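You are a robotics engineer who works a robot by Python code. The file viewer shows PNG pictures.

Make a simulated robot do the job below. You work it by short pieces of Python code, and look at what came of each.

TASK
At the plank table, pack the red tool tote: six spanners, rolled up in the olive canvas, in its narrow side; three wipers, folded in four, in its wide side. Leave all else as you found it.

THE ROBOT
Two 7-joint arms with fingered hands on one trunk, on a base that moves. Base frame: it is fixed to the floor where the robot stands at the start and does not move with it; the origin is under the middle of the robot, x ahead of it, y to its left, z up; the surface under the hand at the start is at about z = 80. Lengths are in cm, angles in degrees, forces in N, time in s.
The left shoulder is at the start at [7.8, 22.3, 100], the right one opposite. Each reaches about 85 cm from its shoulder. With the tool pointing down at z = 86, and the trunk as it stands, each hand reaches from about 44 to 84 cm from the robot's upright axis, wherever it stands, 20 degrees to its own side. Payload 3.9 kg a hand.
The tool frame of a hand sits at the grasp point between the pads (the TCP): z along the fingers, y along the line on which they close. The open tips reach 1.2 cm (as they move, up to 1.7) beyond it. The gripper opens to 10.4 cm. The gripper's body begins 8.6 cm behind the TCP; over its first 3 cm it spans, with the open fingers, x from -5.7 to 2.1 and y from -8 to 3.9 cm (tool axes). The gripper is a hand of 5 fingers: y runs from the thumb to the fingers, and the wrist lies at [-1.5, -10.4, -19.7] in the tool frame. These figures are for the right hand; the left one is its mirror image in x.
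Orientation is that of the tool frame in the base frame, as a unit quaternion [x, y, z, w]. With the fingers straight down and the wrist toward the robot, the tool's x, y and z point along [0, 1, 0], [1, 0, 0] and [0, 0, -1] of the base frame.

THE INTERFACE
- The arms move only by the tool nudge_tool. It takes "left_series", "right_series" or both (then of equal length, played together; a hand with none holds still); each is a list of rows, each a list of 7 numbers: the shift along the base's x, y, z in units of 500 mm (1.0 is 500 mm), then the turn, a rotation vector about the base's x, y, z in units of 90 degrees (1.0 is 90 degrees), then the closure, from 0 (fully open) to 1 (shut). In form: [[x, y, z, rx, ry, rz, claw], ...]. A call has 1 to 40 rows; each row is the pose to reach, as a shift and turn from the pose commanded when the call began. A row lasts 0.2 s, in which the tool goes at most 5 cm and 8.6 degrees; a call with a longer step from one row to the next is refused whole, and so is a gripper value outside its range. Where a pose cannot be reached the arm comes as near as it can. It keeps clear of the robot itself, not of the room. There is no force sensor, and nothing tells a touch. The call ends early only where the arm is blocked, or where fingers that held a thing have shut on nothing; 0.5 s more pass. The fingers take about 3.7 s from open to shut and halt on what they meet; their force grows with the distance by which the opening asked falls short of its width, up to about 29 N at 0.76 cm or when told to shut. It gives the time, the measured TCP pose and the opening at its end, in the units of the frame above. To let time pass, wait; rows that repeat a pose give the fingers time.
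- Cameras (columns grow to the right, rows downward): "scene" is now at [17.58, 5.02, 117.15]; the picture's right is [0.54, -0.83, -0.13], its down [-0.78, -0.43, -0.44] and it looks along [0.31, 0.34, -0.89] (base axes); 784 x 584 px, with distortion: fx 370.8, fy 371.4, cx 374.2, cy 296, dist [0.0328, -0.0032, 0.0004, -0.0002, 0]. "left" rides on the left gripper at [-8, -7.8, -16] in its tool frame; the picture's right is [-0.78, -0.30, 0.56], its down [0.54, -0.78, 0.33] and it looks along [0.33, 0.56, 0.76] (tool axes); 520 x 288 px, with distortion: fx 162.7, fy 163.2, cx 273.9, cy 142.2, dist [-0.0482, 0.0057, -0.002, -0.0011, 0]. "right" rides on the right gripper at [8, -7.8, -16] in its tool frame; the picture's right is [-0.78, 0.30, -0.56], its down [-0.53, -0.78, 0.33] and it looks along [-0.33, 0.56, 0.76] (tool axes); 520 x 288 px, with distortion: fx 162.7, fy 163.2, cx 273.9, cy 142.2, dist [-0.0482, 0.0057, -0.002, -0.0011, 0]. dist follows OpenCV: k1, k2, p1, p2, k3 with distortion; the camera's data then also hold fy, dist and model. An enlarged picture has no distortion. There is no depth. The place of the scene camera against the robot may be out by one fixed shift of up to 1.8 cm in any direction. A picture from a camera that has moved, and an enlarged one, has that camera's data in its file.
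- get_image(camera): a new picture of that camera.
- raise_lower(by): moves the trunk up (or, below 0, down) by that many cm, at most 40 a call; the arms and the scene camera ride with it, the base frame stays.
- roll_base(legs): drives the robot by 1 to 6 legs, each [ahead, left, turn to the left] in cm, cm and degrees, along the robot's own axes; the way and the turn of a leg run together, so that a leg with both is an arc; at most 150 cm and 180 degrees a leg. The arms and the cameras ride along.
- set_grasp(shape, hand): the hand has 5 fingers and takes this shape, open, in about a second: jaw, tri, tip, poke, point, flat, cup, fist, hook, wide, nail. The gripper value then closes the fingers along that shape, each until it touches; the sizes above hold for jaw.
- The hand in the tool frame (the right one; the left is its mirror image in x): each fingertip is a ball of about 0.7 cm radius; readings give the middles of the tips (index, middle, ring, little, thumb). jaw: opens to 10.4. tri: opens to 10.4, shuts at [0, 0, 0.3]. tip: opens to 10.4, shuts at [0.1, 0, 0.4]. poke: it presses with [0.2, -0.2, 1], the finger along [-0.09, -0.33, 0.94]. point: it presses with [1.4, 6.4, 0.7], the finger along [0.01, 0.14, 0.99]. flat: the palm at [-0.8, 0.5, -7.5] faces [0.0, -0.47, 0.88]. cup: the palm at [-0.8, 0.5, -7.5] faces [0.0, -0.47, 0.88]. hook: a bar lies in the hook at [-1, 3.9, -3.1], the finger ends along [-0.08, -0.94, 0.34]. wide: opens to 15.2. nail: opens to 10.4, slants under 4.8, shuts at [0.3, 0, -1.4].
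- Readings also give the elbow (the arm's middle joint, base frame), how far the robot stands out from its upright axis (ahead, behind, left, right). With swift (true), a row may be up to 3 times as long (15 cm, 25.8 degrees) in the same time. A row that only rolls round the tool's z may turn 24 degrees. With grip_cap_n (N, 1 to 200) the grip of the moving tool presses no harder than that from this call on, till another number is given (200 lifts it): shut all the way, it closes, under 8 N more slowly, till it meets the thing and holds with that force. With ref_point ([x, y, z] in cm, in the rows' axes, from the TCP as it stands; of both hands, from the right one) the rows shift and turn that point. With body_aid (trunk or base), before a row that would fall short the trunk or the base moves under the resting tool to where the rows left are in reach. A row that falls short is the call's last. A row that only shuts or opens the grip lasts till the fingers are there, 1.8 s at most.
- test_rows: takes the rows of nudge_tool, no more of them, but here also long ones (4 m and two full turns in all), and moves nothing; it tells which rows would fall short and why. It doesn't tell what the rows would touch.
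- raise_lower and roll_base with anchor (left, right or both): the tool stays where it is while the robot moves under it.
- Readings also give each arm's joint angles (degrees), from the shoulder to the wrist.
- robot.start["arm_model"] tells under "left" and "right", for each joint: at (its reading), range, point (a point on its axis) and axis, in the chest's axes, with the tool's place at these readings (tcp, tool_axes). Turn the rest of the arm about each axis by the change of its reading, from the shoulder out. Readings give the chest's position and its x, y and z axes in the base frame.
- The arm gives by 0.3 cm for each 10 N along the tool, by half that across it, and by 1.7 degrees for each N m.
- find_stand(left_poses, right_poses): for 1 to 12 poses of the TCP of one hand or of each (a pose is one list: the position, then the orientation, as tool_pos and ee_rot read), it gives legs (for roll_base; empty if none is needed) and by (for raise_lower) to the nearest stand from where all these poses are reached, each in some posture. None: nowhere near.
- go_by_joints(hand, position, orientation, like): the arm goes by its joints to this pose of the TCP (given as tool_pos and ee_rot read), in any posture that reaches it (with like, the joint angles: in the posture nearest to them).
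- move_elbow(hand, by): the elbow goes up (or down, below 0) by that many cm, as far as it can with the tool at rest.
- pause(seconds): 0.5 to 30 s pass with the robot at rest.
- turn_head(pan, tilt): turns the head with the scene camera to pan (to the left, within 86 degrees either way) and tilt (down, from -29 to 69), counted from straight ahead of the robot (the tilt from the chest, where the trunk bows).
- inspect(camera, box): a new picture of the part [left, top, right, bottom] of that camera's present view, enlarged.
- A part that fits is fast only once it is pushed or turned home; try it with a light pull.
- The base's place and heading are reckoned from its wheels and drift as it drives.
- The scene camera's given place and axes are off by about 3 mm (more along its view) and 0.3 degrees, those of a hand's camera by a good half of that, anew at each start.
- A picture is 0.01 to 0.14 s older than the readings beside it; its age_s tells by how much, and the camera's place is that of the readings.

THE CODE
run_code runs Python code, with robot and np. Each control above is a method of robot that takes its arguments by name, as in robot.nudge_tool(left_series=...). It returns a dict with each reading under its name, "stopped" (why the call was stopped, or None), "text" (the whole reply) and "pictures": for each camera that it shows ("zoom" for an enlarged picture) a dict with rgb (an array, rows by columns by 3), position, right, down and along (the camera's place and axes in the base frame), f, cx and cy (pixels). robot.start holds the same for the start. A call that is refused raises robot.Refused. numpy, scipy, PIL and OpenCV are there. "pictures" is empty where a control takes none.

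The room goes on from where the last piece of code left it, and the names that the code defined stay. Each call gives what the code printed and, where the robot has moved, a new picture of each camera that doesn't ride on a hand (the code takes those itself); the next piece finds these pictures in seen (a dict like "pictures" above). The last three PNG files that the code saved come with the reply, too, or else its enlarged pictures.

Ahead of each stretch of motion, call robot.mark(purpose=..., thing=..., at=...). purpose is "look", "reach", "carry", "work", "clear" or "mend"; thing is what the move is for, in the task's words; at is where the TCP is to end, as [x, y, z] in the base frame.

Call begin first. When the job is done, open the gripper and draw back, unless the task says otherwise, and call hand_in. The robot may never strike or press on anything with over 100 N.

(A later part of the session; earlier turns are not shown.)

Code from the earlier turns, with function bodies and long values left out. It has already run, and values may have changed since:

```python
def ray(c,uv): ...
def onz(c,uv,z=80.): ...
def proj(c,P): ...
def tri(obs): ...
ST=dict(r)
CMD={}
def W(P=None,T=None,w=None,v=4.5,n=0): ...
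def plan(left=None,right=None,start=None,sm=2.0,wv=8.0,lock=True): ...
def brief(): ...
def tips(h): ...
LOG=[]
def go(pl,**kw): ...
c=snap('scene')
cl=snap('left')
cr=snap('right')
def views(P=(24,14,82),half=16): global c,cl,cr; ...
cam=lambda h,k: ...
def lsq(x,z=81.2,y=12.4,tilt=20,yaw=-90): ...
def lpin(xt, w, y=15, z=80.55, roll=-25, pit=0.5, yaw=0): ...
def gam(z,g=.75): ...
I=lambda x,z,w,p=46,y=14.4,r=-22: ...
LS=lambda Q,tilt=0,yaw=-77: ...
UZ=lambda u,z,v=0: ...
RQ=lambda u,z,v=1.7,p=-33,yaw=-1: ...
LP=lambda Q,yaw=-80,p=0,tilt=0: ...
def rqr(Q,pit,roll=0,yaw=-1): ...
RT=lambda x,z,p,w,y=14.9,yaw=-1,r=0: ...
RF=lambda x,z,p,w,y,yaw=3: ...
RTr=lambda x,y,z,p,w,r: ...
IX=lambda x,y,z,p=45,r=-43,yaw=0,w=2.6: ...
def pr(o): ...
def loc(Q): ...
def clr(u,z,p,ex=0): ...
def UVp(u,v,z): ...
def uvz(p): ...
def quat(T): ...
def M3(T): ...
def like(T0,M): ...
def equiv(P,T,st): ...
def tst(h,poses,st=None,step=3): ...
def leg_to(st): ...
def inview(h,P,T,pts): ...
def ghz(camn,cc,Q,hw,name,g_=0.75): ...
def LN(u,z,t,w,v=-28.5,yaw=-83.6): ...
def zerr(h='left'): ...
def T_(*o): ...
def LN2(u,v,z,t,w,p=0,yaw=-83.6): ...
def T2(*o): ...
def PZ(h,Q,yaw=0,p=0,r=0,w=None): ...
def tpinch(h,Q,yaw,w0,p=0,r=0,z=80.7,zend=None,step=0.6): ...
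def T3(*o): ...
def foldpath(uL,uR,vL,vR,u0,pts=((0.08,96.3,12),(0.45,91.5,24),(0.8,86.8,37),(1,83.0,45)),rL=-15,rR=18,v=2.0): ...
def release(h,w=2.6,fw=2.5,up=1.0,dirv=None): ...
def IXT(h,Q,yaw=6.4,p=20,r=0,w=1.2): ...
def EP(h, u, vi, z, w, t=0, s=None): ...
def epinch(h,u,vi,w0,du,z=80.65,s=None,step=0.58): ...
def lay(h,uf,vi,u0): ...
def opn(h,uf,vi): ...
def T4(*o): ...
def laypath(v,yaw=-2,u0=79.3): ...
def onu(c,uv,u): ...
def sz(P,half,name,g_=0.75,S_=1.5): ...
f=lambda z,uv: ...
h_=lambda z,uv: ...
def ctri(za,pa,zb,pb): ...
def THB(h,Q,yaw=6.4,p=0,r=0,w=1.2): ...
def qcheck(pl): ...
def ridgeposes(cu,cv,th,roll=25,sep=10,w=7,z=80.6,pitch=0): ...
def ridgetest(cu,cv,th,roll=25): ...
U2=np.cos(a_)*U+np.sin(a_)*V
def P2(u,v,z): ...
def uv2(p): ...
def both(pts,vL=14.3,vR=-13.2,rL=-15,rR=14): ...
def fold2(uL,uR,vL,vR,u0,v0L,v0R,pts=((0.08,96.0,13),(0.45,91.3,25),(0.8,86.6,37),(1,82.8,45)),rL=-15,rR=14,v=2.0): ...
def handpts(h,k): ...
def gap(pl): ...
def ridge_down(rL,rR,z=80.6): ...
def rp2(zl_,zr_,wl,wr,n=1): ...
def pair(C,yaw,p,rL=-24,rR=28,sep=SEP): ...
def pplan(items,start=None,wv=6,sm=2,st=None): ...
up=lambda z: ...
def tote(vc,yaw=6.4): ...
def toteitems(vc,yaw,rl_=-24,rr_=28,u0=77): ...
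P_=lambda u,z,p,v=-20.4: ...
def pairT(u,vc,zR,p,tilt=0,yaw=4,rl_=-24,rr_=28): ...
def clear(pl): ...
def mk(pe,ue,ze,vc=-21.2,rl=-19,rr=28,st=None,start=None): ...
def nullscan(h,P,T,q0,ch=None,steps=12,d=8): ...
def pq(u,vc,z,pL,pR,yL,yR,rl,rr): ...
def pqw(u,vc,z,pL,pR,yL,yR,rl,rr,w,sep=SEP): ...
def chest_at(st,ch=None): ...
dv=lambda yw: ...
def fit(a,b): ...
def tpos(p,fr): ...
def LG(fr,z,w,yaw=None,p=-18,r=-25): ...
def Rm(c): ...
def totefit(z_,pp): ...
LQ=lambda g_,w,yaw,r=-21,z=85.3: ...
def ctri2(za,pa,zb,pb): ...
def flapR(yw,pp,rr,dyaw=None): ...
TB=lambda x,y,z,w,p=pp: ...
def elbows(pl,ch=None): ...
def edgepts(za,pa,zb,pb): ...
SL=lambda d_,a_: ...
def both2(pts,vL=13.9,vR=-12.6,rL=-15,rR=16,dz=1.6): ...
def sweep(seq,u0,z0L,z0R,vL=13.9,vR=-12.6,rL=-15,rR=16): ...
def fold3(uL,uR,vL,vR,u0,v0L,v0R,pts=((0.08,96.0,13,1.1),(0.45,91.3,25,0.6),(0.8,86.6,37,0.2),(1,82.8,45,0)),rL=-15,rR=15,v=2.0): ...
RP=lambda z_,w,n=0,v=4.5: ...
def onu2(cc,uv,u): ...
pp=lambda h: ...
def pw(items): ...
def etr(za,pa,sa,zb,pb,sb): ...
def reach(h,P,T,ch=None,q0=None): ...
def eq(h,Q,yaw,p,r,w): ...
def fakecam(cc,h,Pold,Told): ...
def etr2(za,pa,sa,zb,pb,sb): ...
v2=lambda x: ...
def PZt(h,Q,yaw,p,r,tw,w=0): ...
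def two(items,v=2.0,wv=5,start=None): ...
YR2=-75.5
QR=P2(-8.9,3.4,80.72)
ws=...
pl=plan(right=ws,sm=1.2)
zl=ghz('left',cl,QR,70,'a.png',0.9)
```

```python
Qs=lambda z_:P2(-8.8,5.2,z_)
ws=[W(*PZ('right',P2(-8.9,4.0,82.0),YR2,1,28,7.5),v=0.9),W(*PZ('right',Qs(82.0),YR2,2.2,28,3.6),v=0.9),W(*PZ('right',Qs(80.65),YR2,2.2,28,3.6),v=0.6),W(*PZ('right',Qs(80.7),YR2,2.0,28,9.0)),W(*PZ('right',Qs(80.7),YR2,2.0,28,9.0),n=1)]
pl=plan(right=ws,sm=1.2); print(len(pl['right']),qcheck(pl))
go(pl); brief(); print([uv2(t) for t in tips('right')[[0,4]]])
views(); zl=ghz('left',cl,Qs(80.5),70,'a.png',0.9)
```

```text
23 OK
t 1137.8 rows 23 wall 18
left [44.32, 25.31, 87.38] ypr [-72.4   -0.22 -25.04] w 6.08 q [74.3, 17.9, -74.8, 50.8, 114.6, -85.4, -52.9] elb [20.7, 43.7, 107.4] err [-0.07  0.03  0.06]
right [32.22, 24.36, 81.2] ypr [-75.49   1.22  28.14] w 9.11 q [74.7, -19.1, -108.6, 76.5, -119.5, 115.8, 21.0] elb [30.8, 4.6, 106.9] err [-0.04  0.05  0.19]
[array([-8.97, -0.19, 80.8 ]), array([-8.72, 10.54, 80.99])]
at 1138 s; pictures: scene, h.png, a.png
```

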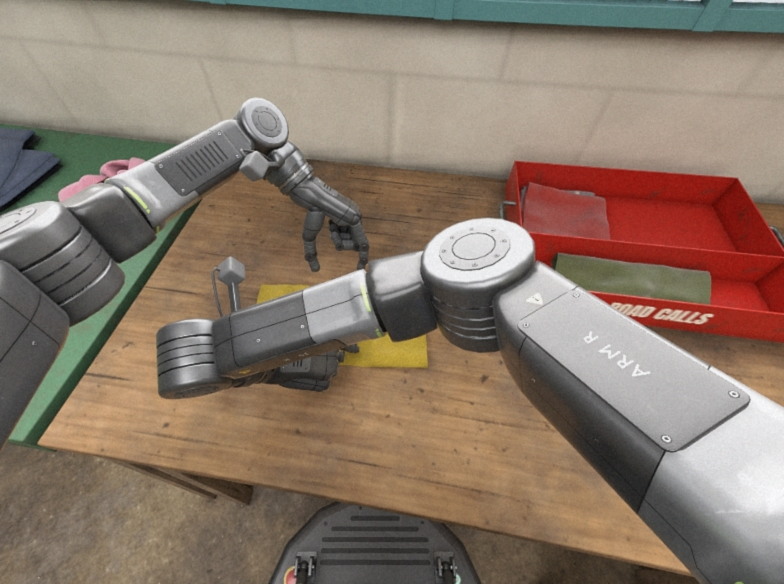

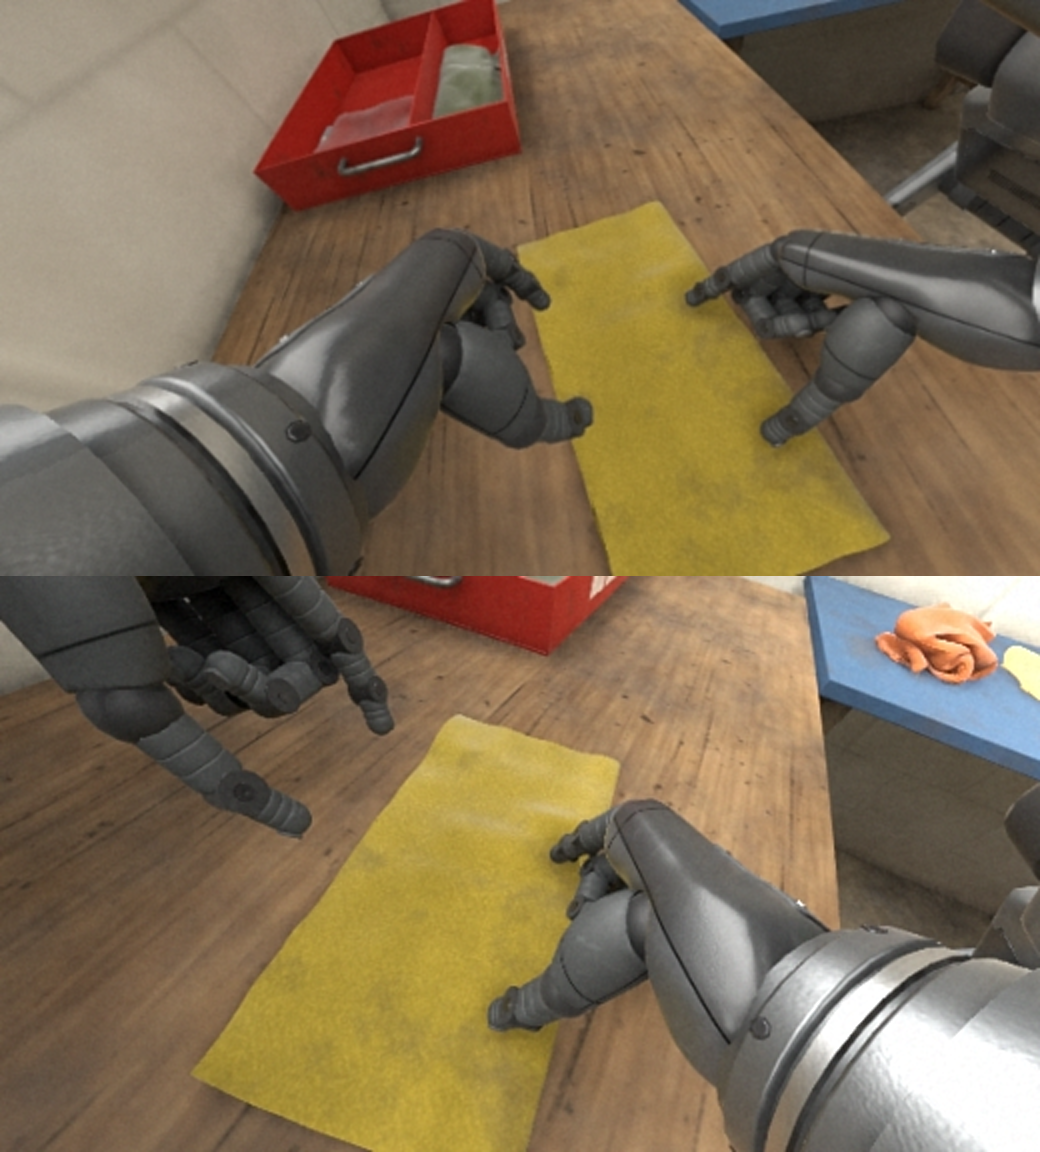

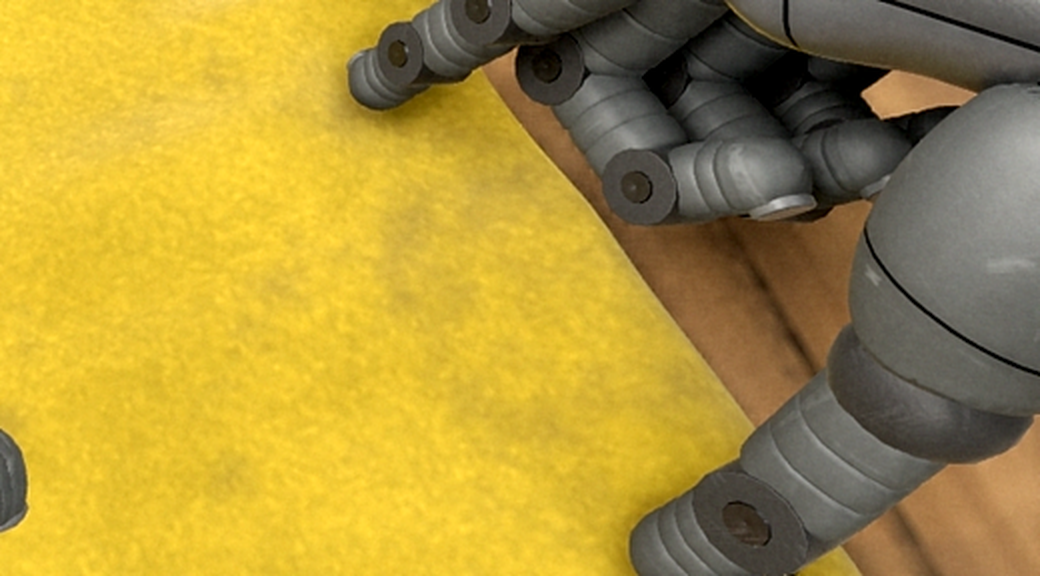

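```python
views()
zs=sz(P2(-4,3,80),22,'s.png')
brief()
print(uv2(pp('right')),[uv2(t) for t in tips('right')])
```

```text
left [44.32, 25.31, 87.38] ypr [-72.4   -0.22 -25.04] w 6.08 q [74.3, 17.9, -74.8, 50.8, 114.6, -85.4, -52.9] elb [20.7, 43.7, 107.4] err [-0.07  0.03  0.06]
right [32.22, 24.36, 81.2] ypr [-75.49   1.22  28.14] w 9.11 q [74.7, -19.1, -108.6, 76.5, -119.5, 115.8, 21.0] elb [30.8, 4.6, 106.9] err [-0.04  0.05  0.19]
[-8.8  5.2 80.7] [array([-8.97, -0.19, 80.8 ]), array([-12.02,   5.65,  84.96]), array([-13.8 ,   6.04,  84.88]), array([-15.09,   6.14,  85.02]), array([-8.72, 10.54, 80.99])]
at 1138 s; pictures: h.png, s.png
```

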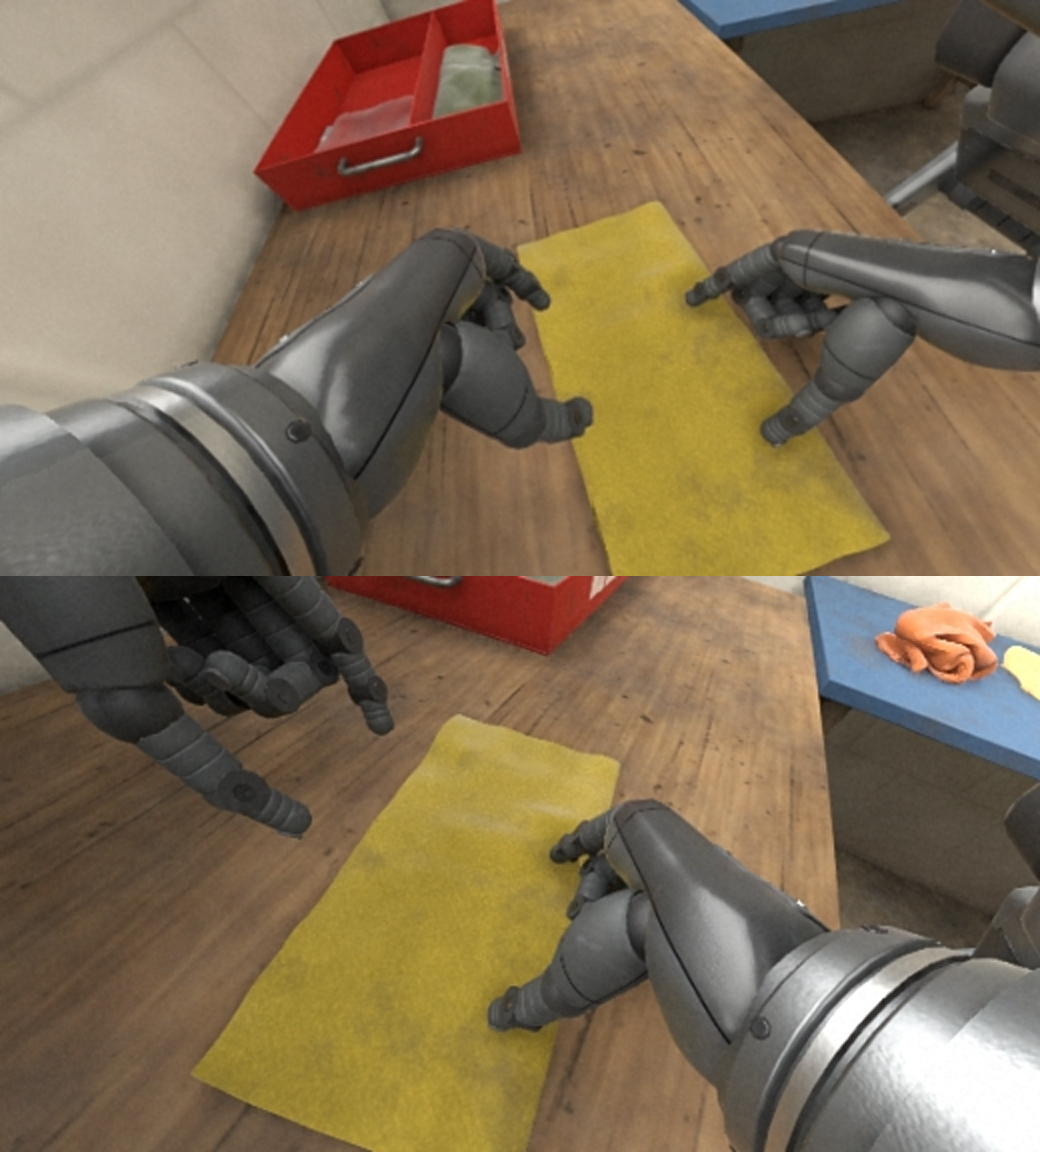

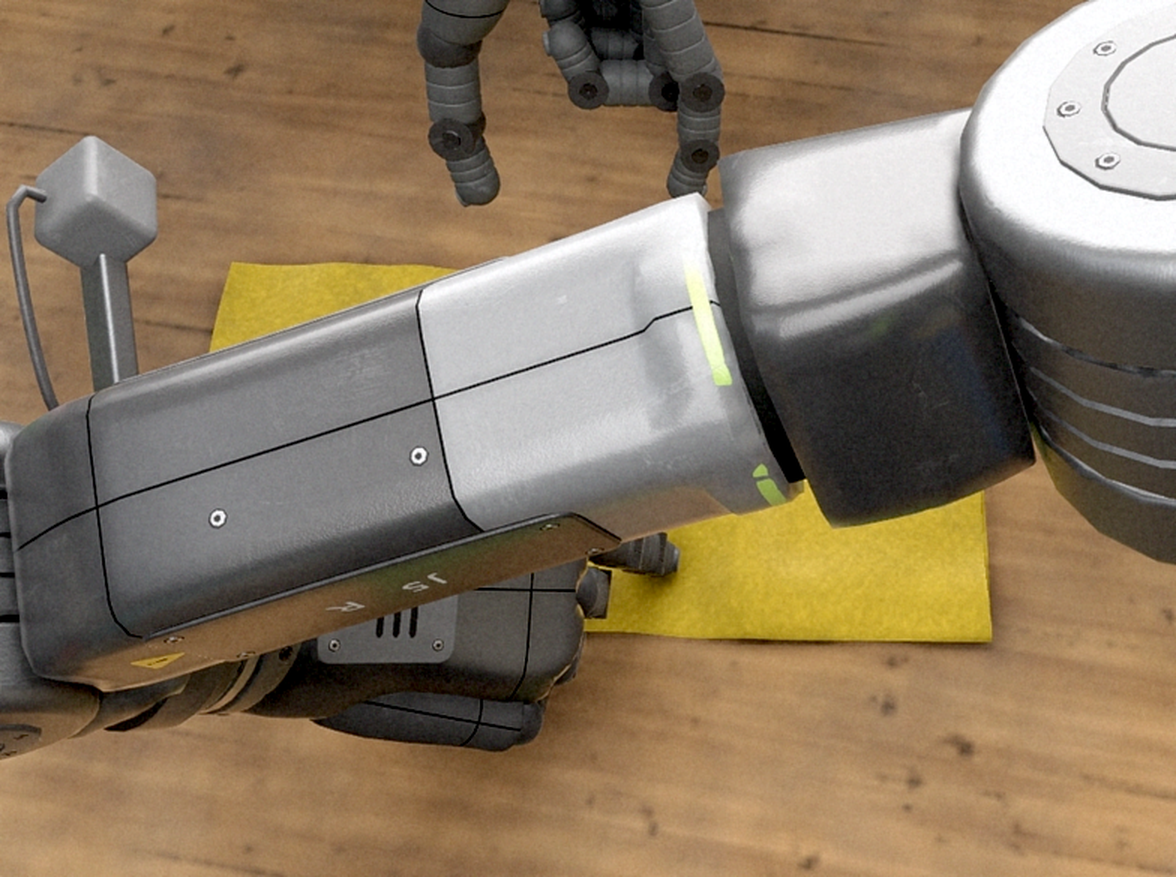

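```python
def show(n,obs):
    P,e=tri(obs); print(n,uv2(P),np.round(e,2)); return P
NR=show('NR',[h_(cl,(657,201)),h_(cr,(619,184)),f(zs,(992,641))])
FR=show('FR',[h_(cl,(517,245)),h_(cr,(458,139))])
FL=show('FL',[h_(cr,(192,499)),f(zs,(231,262))])
for n,cc,uv in [('NL',cl,(889,539)),('NR',cl,(657,201)),('FR',cl,(517,245)),('NRr',cr,(619,184)),('FRr',cr,(458,139)),('FLr',cr,(192,499))]:
    print(n,uv2(onz(cc,np.array(uv)/2,80.1)))
for n,uv in [('NRs',(992,641)),('FLs',(231,262)),('edge',(600,630)),('edge',(800,641)),('re',(985,495))]:
    print(n,uv2(onz(zs,np.array(uv)/1.5,80.1)))
```

```text
NR [-11.66 -11.58  80.26] [0.17 0.38 0.36]
FR [  3.54 -11.3   80.93] [0.03 0.03]
FL [ 3.16 17.17 81.71] [0.14 0.14]
NL [-11.54  17.83  80.1 ]
NR [-11.57 -11.58  80.1 ]
FR [  3.57 -12.09  80.1 ]
NRr [-11.54 -12.35  80.1 ]
FRr [  4.12 -12.34  80.1 ]
FLr [ 4.47 17.56 80.1 ]
NRs [-11.93 -11.42  80.1 ]
FLs [ 4.21 17.81 80.1 ]
edge [-11.64   2.08  80.1 ]
edge [-11.99  -4.82  80.1 ]
re [ -6.19 -11.59  80.1 ]
at 1138 s; pictures: none, as the robot has not moved
```

```python
Q=P2(-8.8,3.0,80.7)
for p_ in (0,1,2,3):
    P_,T_,_=PZ('right',Q,YR2,p_,28,1.8); print(p_,reach('right',P_,T_))
ws=[W(*PZ('right',P2(-8.8,5.2,82.2),YR2,2,28,9),v=1.2),W(*PZ('right',P2(-8.8,3.0,82.4),YR2,2,28,1.8),v=2)]
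pl=plan(right=ws+tpinch('right',Q,YR2,1.8,2,28,80.7)); print(len(pl['right']),qcheck(pl))
print([ (h,s,w,np.round(t[0],2).tolist(),np.round(t[4],2).tolist()) for h,s,w,t in LOG[-14:] if h=='right'])
```

```text
0 ([78, -17, -113, 80, -114, 113, 23], 0.0, [32.0, 4.0, 109.0])
1 ([78, -17, -112, 81, -115, 113, 24], 0.0, [32.0, 4.0, 108.0])
2 ([77, -16, -111, 82, -116, 113, 24], 0.0, [32.0, 3.0, 108.0])
3 ([77, -15, -110, 83, -117, 113, 24], 0.0, [33.0, 3.0, 108.0])
23 OK
[('right', 'tip', 0.0, [0.08, 0.69, 0.47], [-0.27, -0.64, 0.38]), ('right', 'tip', 2.68, [-0.01, 1.99, 0.42], [0.01, -2.08, 0.33]), ('right', 'tip', 6.85, [0.01, 4.12, 0.39], [-0.04, -4.21, 0.34]), ('right', 'tip', 1.33, [0.18, 1.0, 0.34], [0.04, -1.0, 0.16]), ('right', 'tip', 1.33, [0.11, 1.1, 0.26], [0.1, -1.16, 0.16]), ('right', 'tip', 3.76, [-0.06, 2.6, 0.39], [-0.05, -2.75, 0.36]), ('right', 'tip', 1.45, [0.23, 0.99, 0.19], [0.06, -0.88, 0.09]), ('right', 'tip', 2.21, [0.07, 1.7, 0.35], [-0.08, -1.73, 0.25]), ('right', 'tip', 7.44, [0.05, 3.68, 0.53], [0.18, -3.87, 0.37]), ('right', 'tip', 9.11, [0.04, 5.45, 0.34], [-0.07, -5.28, 0.33])]
at 1138 s; pictures: scene
```

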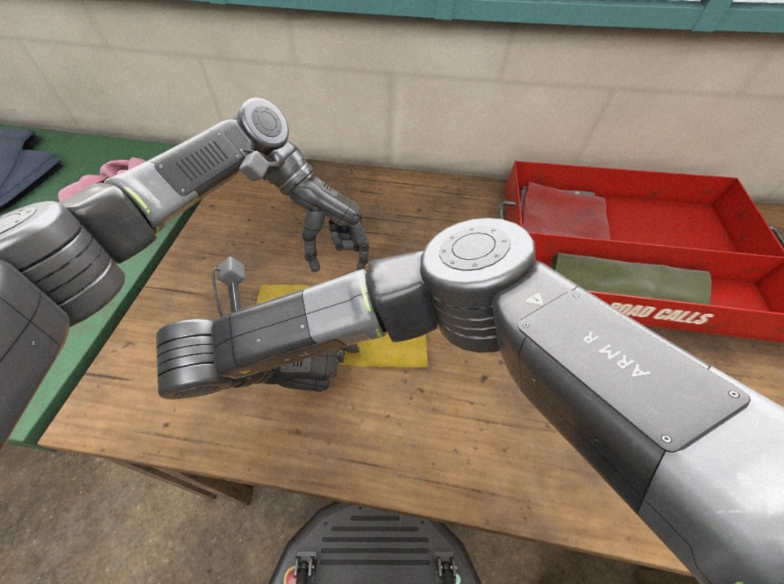

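```python
robot.mark(purpose='reach',thing='yellow wiper, middle line for the second fold',at=[float(x) for x in Q])
ws=[W(*PZ('right',P2(-8.8,5.2,82.2),YR2,2,28,9),v=1.2),W(*PZ('right',P2(-8.8,3.0,82.4),YR2,2,28,2.2),v=2)]
pl=plan(right=ws+tpinch('right',Q,YR2,2.2,2,28,80.7))
go(pl,grip_cap_n=15)
views(); brief(); print(uv2(pp('right')),[uv2(t) for t in tips('right')[[0,4]]])
zl=ghz('left',cl,pp('right'),70,'zl.png'); zr=ghz('right',cr,pp('right'),80,'zr.png')
```

```text
t 1143.2 rows 23 wall 23
left [44.33, 25.31, 87.36] ypr [-72.4   -0.22 -25.04] w 6.08 q [74.3, 17.9, -74.8, 50.8, 114.6, -85.4, -53.0] elb [20.6, 43.7, 107.4] err [-0.06  0.03  0.04]
right [32.85, 22.32, 81.11] ypr [-75.54   1.95  28.12] w 0.84 q [75.6, -15.2, -109.1, 82.0, -118.9, 115.3, 23.3] elb [32.2, 2.8, 107.2] err [-0.03  0.12  0.1 ]
[-8.8  3.  80.7] [array([-8.11,  2.56, 81.17]), array([-8.58,  3.89, 81.15])]
at 1144 s; pictures: scene, h.png, zl.png, zr.png
```

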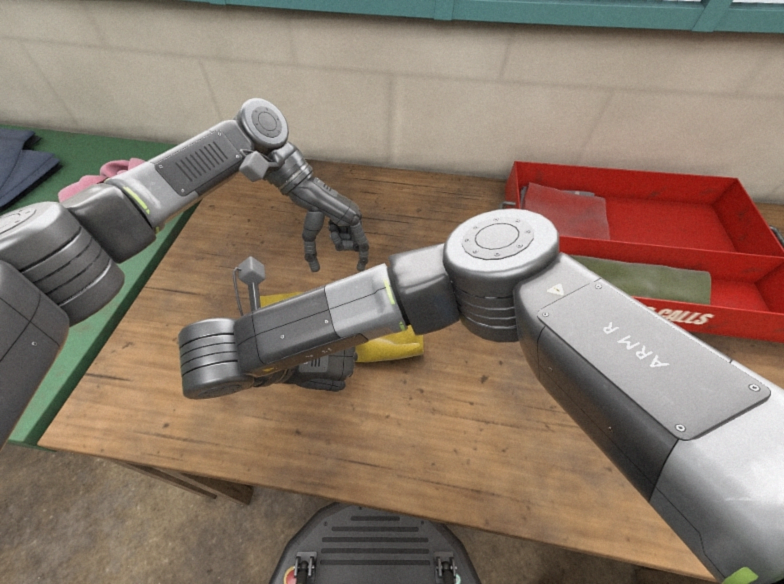

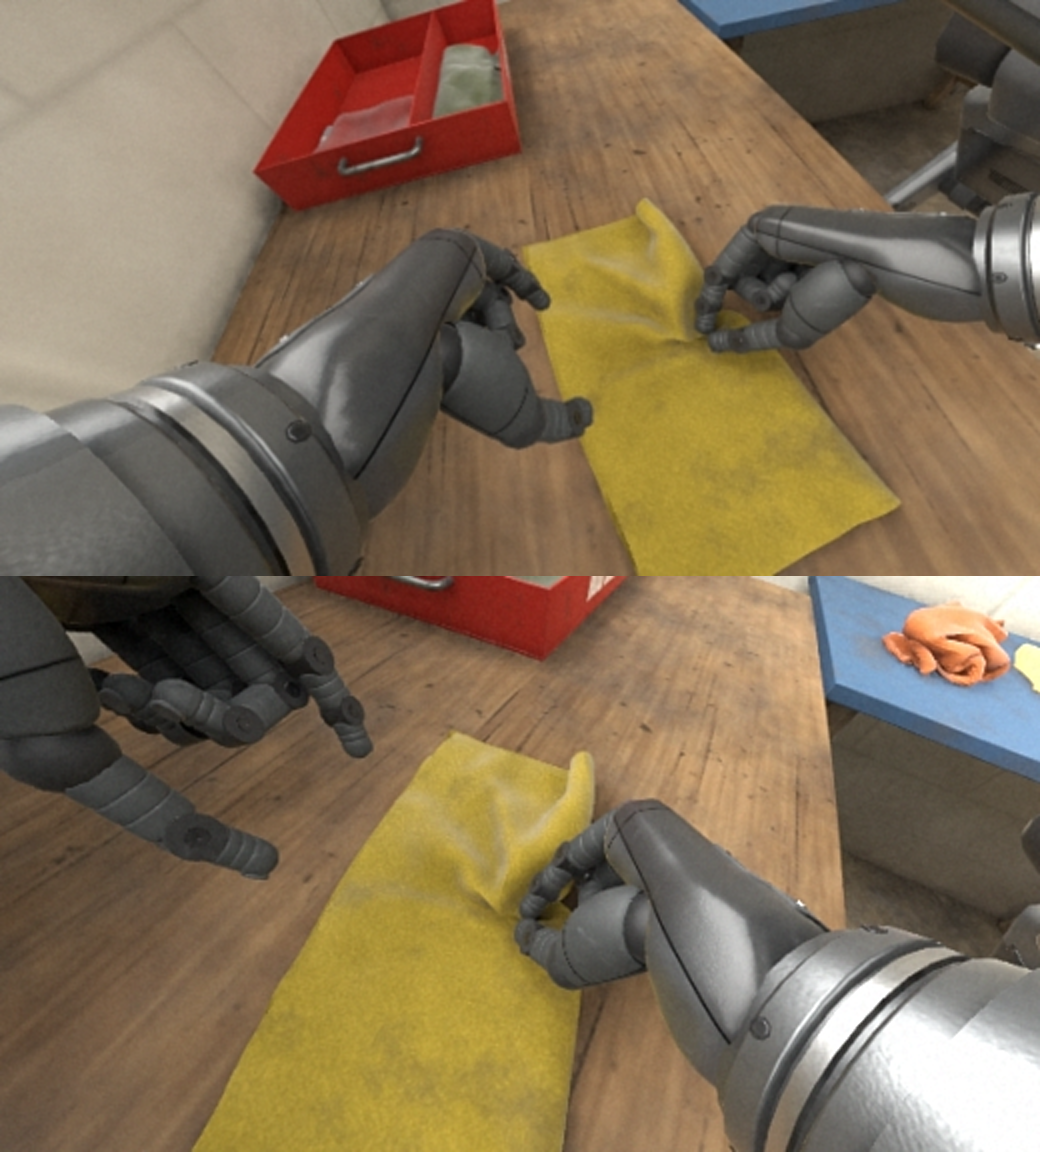

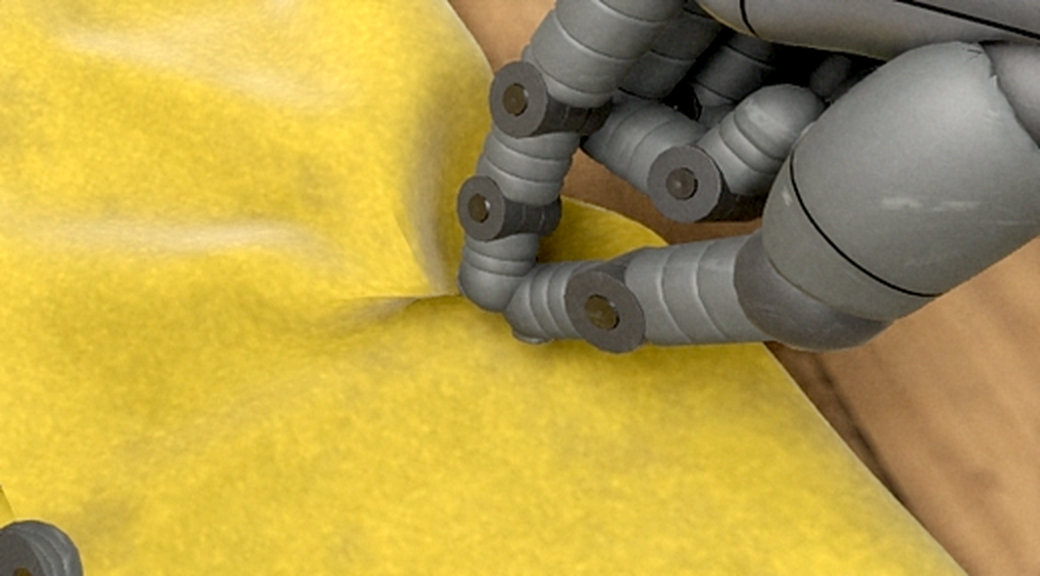

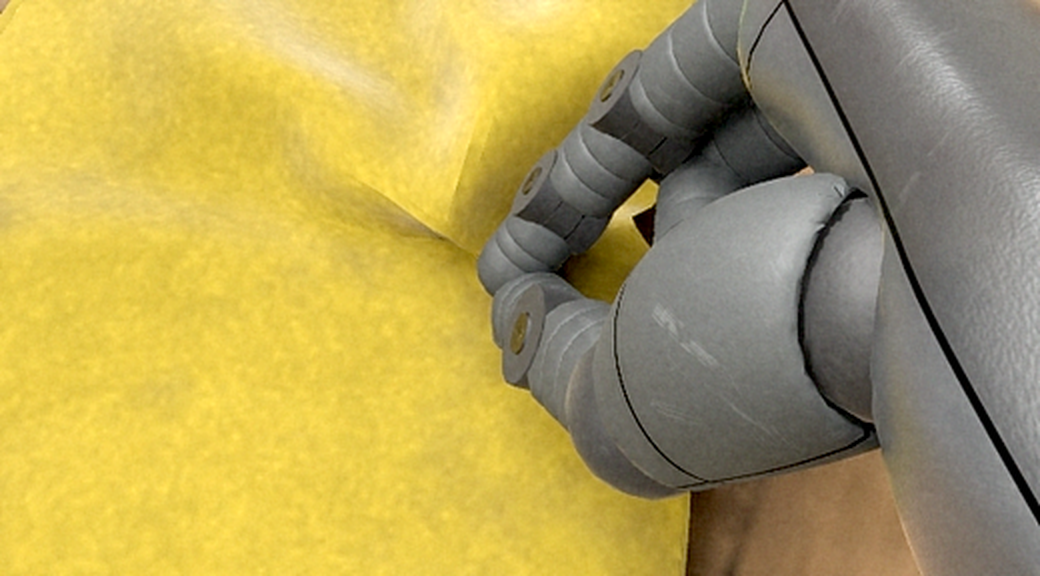

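```python
robot.mark(purpose='work',thing='yellow wiper, raise the middle line for the second fold',at=[float(x) for x in P2(-8.6,3.0,84.5)])
pl=plan(right=[W(*PZ('right',P2(-8.6,3.0,84.5),YR2,1,28,0),v=0.7)]); print(qcheck(pl))
go(pl)
views(); brief(); print(uv2(pp('right')),[uv2(t) for t in tips('right')[[0,4]]])
zl=ghz('left',cl,pp('right')-up(1),90,'zl.png'); zr=ghz('right',cr,pp('right')-up(1),100,'zr.png')
```

```text
OK
STOPPED stopped in row 7 (right hand): the held thing left the tool; the commanded pose is now the measured one t: 1145.5
left_tool_pos: [44.33, 25.33, 87.38]
left_ee_rot: [0.965, 0.149, -0.214, 0.035]
left_grip_width: 6.08
left_shape: tip
left_fingertips: [[0.05, 3.78, 0.49], [0.88, -0.46, -4.65], [2.52, -0.66, -5.5], [3.68, -0.89, -6.04], [0.0, -3.8, 0.36]]
left_joint angles: [74.3, 18.0, -74.8, 50.9, 114.6, -85.4, -53.0]
left_elbow: [20.6, 43.7, 107.4]
right_tool_pos: [33.01, 22.36, 84.46]
right_ee_rot: [0.963, 0.119, 0.238, -0.041]
right_grip_width: 0.0
right_shape: tip
right_fingertips: [[0.22, 0.36, 0.36], [-0.84, -0.41, -4.65], [-2.53, -0.69, -5.64], [-3.6, -0.83, -6.24], [-0.26, -0.69, 0.39]]
right_joint angles: [82.2, -15.8, -109.2, 84.6, -111.6, 115.2, 24.6]
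right_elbow: [32.9, 3.4, 110.7]
right joints allow a turn about the tool's z of: [190.0, -110.0]
trunk travel left (down, up): [-28.4, 10.7]
robot x, y, heading: [-1.58, 5.29, 17.1]
stands out: [65.0, 38.0, 38.0, 29.0]
chest position: [-3.2, 4.71, 116.96]
chest axes: [[0.9561, 0.2897, -0.0447], [-0.29, 0.957, -0.0013], [0.0424, 0.0143, 0.999]]
head pan, tilt: [0.1, 52.0]
stopped in row 7 (right hand): the held thing left the tool; the commanded pose is now the measured one
Traceback (most recent call last):
  File "code596", line 3, in <module>
    go(pl)
    ~~^^^^
  File "code13", line 65, in go
    print('STOPPED',r['stopped'],r['text']);sync();raise RuntimeError('stopped')
                                                   ^^^^^^^^^^^^^^^^^^^^^^^^^^^^^
RuntimeError: stopped
at 1146 s; pictures: scene
```

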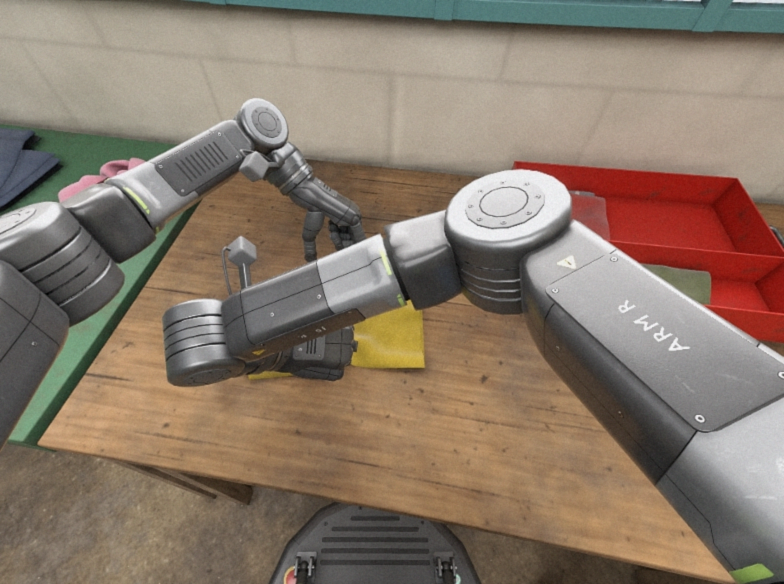

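```python
CMD['right'][2]=0; CMD['left'][2]=6
views(); brief()
zl=ghz('left',cl,P2(-6,3,80.5),120,'zl.png'); zr=ghz('right',cr,P2(-6,3,80.5),130,'zr.png')
```

```text
left [44.33, 25.33, 87.38] ypr [-72.4   -0.22 -25.04] w 6.08 q [74.3, 18.0, -74.8, 50.9, 114.6, -85.4, -53.0] elb [20.6, 43.7, 107.4] err [0. 0. 0.]
right [33.01, 22.36, 84.46] ypr [-75.59   1.28  27.93] w 0.0 q [82.2, -15.8, -109.2, 84.6, -111.6, 115.2, 24.6] elb [32.9, 3.4, 110.7] err [0. 0. 0.]
at 1149 s; pictures: h.png, zl.png, zr.png
```

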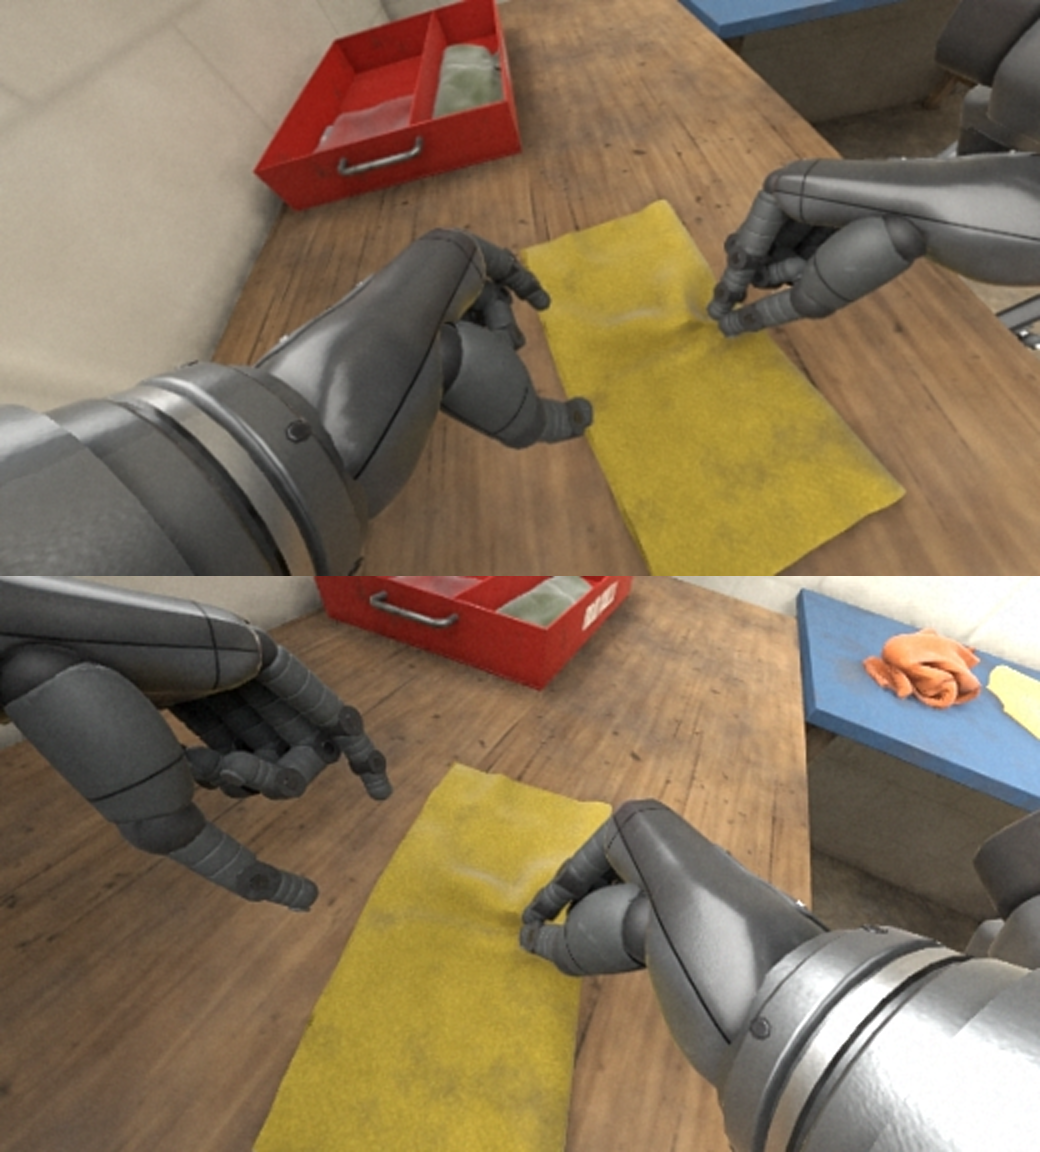

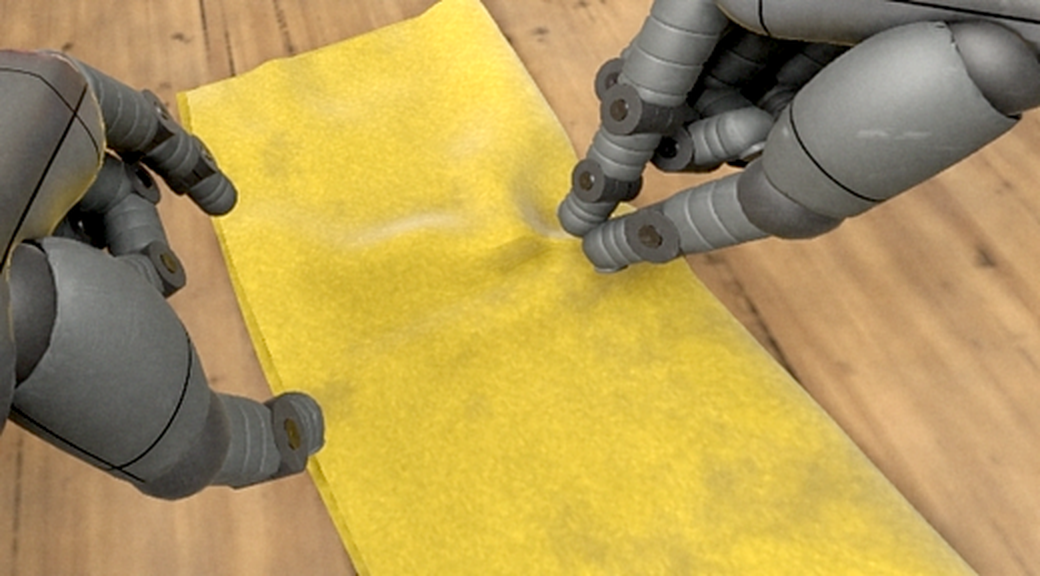

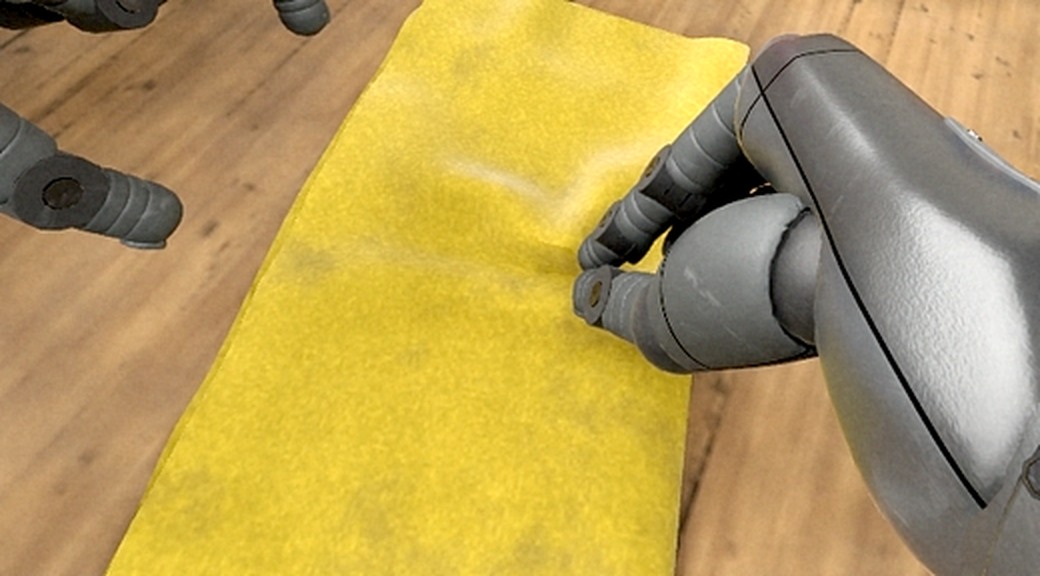

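```python
zl=ghz('left',cl,P2(-8.5,3,81),55,'zl.png',1.1); zr=ghz('right',cr,P2(-7.5,3,81),55,'zr.png',1.1)
zs=sz(P2(-8,3,80),16,'s.png',1.0)
for n,cc,uv in [('NL',cl,(905,492)),('NR',cl,(667,200)),('FR',cl,(523,248)),('NRr',cr,(611,229)),('FRr',cr,(456,187))]:
    print(n,uv2(onz(cc,np.array(uv)/2,80.1)))
for v_ in (-3,0,3,6,9):
    print(v_,[np.round(np.array(proj(z_,P2(u_,v_,80.3)))*2).tolist() for z_ in (zl,zr) for u_ in (-11.6,-8.8,-5)])
```

```text
NL [-14.01  16.22  80.1 ]
NR [-12.5  -11.26  80.1 ]
FR [  3.1  -11.43  80.1 ]
NRr [-11.98 -11.98  80.1 ]
FRr [  3.53 -11.59  80.1 ]
-3 [[477.0, -20.0], [342.0, 27.0], [157.0, 91.0], [864.0, 50.0], [707.0, 3.0], [498.0, -60.0]]
0 [[566.0, 102.0], [422.0, 152.0], [227.0, 220.0], [827.0, 206.0], [661.0, 155.0], [438.0, 86.0]]
3 [[668.0, 241.0], [514.0, 294.0], [305.0, 367.0], [786.0, 384.0], [608.0, 328.0], [369.0, 254.0]]
6 [[783.0, 399.0], [619.0, 456.0], [396.0, 535.0], [738.0, 589.0], [546.0, 528.0], [290.0, 446.0]]
9 [[917.0, 581.0], [740.0, 643.0], [500.0, 728.0], [682.0, 828.0], [475.0, 761.0], [198.0, 670.0]]
at 1152 s; pictures: zl.png, zr.png, s.png
```

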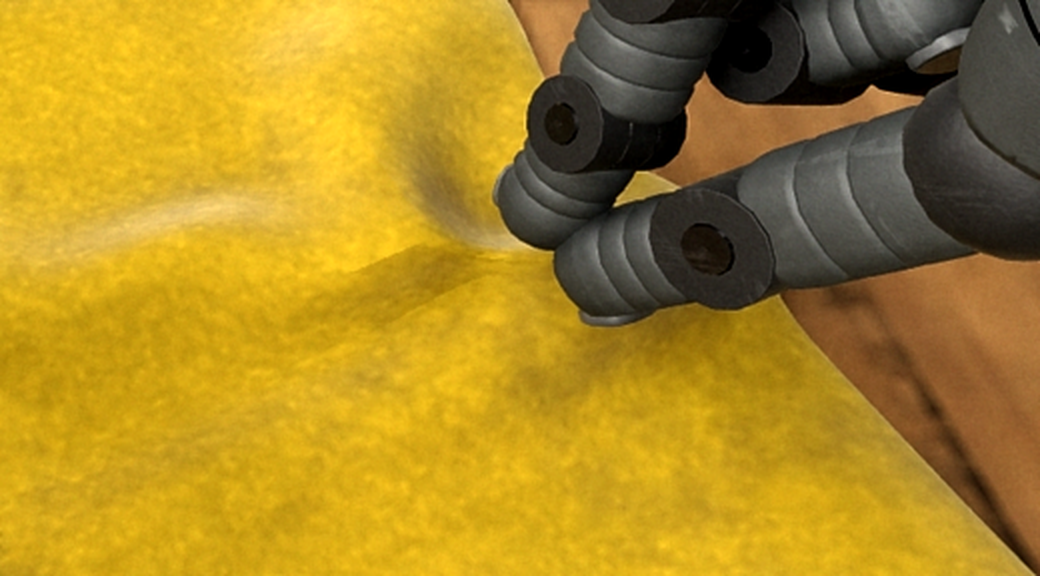

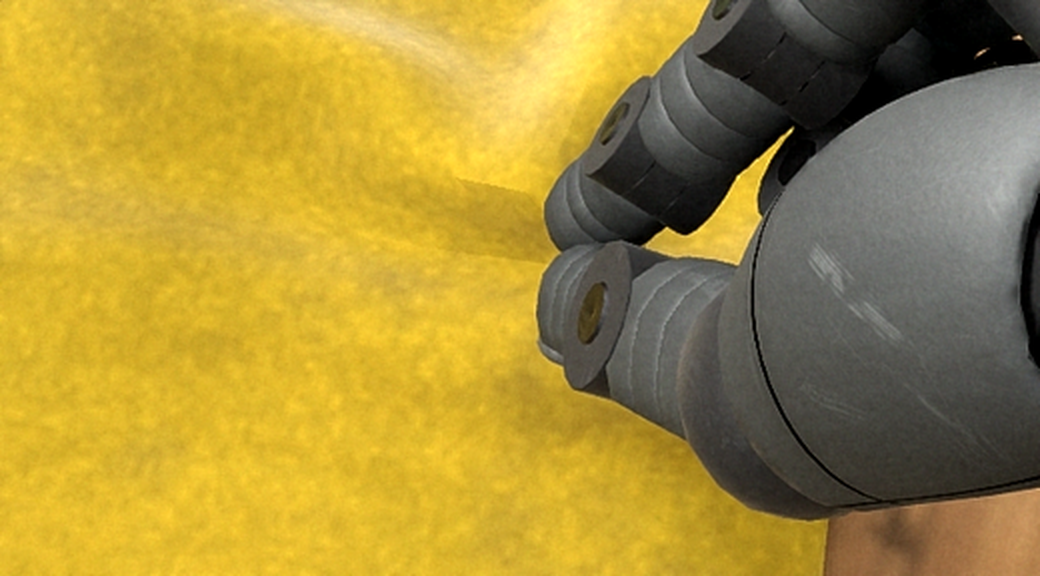

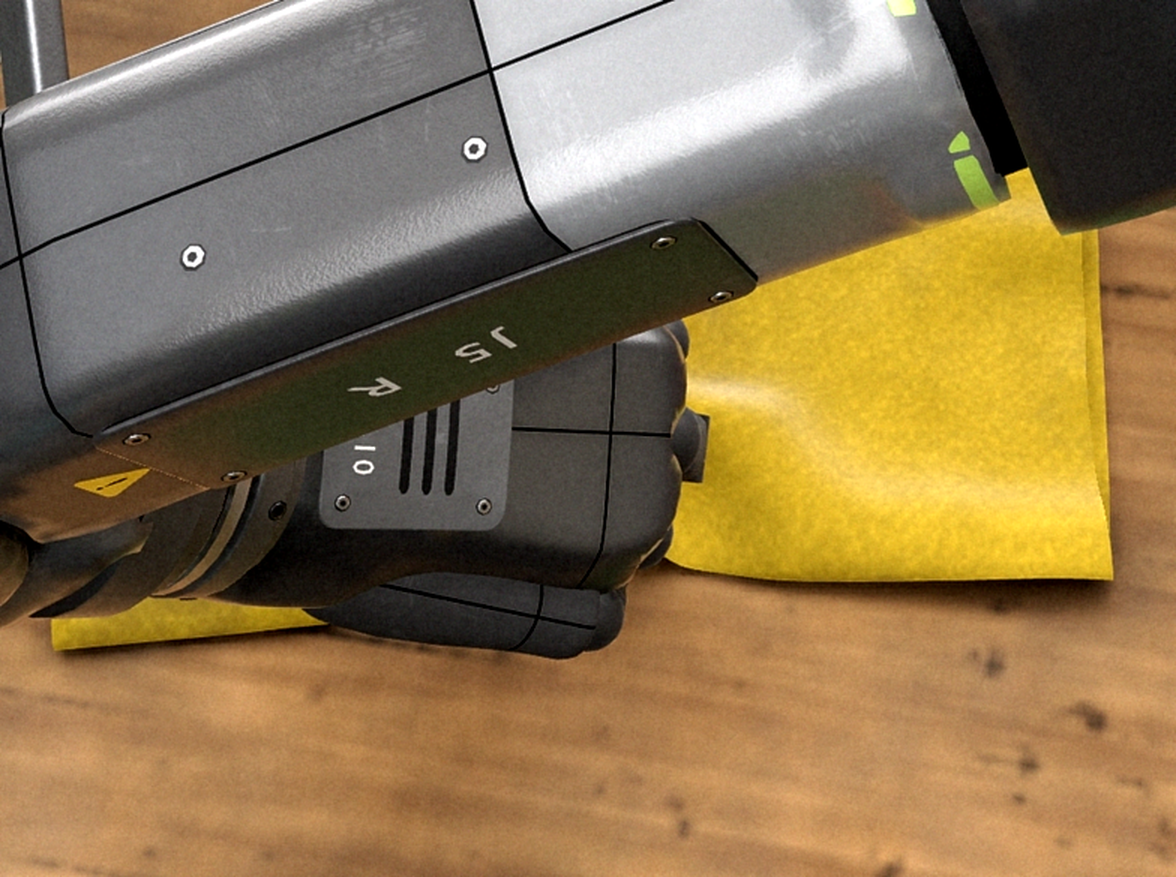

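```python
print('crest'); etr2(zl,[(480,258),(440,295),(380,328),(300,368)],2,zr,[(600,275),(545,263),(450,252),(300,232),(100,215)],2)
print('valley top edge'); etr2(zl,[(470,250),(420,245),(380,260)],2,zr,[(560,205),(545,200),(500,188),(460,180),(400,172)],2)
for uv in [(640,172),(680,186),(785,300),(810,345),(900,440),(1030,570),(540,70)]:
    d=ray(zl,np.array(uv)/2)[0]; p=np.array(zl['position'])
    print(uv,[uv2(p+d*((u_-uv2(p)[0])/(d@U2))).tolist() for u_ in (-11.5,-12,-12.5)])
for uv in [(52,650),(320,626),(668,563),(720,574),(800,581),(1112,579)]:
    print(uv,uv2(onz(zs,np.array(uv)/1.5,80.2)),uv2(onz(zs,np.array(uv)/1.5,81.2)))
```

```text
crest
(480, 258) [-8.46  2.36 80.69] 0.02 [600. 275.]
(440, 295) [-6.82  3.28 82.45] 0.0 [479. 255.]
(380, 328) [-5.78  3.4  82.26] 0.0 [405. 246.]
(300, 368) [-4.52  3.4  81.65] 0.0 [323. 235.]
valley top edge
(470, 250) [-6.03  3.98 86.15] 0.05 [400. 172.]
(420, 245) [-6.3   3.   84.11] 0.0 [450. 179.]
(380, 260) [-5.92  2.76 83.39] 0.0 [430. 176.]
(640, 172) [[-11.5, 1.97, 81.06], [-12.0, 1.65, 80.18], [-12.5, 1.34, 79.31]]
(680, 186) [[-11.5, 2.67, 81.78], [-12.0, 2.38, 80.93], [-12.5, 2.1, 80.08]]
(785, 300) [[-11.5, 5.02, 82.2], [-12.0, 4.82, 81.36], [-12.5, 4.62, 80.53]]
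(810, 345) [[-11.5, 5.72, 82.0], [-12.0, 5.54, 81.15], [-12.5, 5.37, 80.31]]
(900, 440) [[-11.5, 7.41, 82.36], [-12.0, 7.3, 81.53], [-12.5, 7.18, 80.7]]
(1030, 570) [[-11.5, 9.47, 82.91], [-12.0, 9.43, 82.1], [-12.5, 9.39, 81.3]]
(540, 70) [[-11.5, -0.73, 80.39], [-12.0, -1.14, 79.49], [-12.5, -1.56, 78.59]]
(52, 650) [-14.19  16.26  80.2 ] [-14.6  15.9  81.2]
(320, 626) [-13.48   9.51  80.2 ] [-13.91   9.27  81.2 ]
(668, 563) [-11.64   0.66  80.2 ] [-12.11   0.58  81.2 ]
(720, 574) [-11.94  -0.71  80.2 ] [-12.4   -0.76  81.2 ]
(800, 581) [-12.12  -2.8   80.2 ] [-12.58  -2.81  81.2 ]
(1112, 579) [-12.   -10.91  80.2 ] [-12.46 -10.77  81.2 ]
at 1152 s; pictures: none, as the robot has not moved
```

```python
Q=P2(-8.9,3.15,80.8)
robot.mark(purpose='mend',thing='yellow wiper, pinch the ridge on its middle line again',at=[float(x) for x in Q])
ws=[W(*PZ('right',P2(-8.9,3.15,83.4),YR2,1.5,28,3.4),v=1.2),W(*PZ('right',P2(-8.9,3.15,82.4),YR2,2,28,3.4),n=2)]
pl=plan(right=ws+tpinch('right',Q,YR2,3.4,2,28,80.8,step=0.45)); print(qcheck(pl))
go(pl,grip_cap_n=15)
views(); brief(); print(uv2(pp('right')),[uv2(t) for t in tips('right')[[0,4]]])
zl=ghz('left',cl,pp('right'),70,'zl.png',1.0); zr=ghz('right',cr,pp('right'),80,'zr.png',1.0)
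```

```text
OK
t 1158.5 rows 22 wall 22
left [44.32, 25.31, 87.37] ypr [-72.4   -0.22 -25.04] w 6.08 q [74.3, 17.9, -74.8, 50.8, 114.6, -85.4, -53.0] elb [20.6, 43.7, 107.4] err [-0.01 -0.02 -0.01]
right [32.71, 22.31, 81.28] ypr [-75.65   2.    28.02] w 0.79 q [76.1, -15.2, -109.2, 82.4, -118.1, 115.0, 23.7] elb [32.3, 2.9, 107.4] err [-0.03 -0.    0.17]
[-8.9   3.15 80.8 ] [array([-8.71,  2.53, 81.11]), array([-8.8 ,  4.03, 81.13])]
at 1159 s; pictures: scene, h.png, zl.png, zr.png
```

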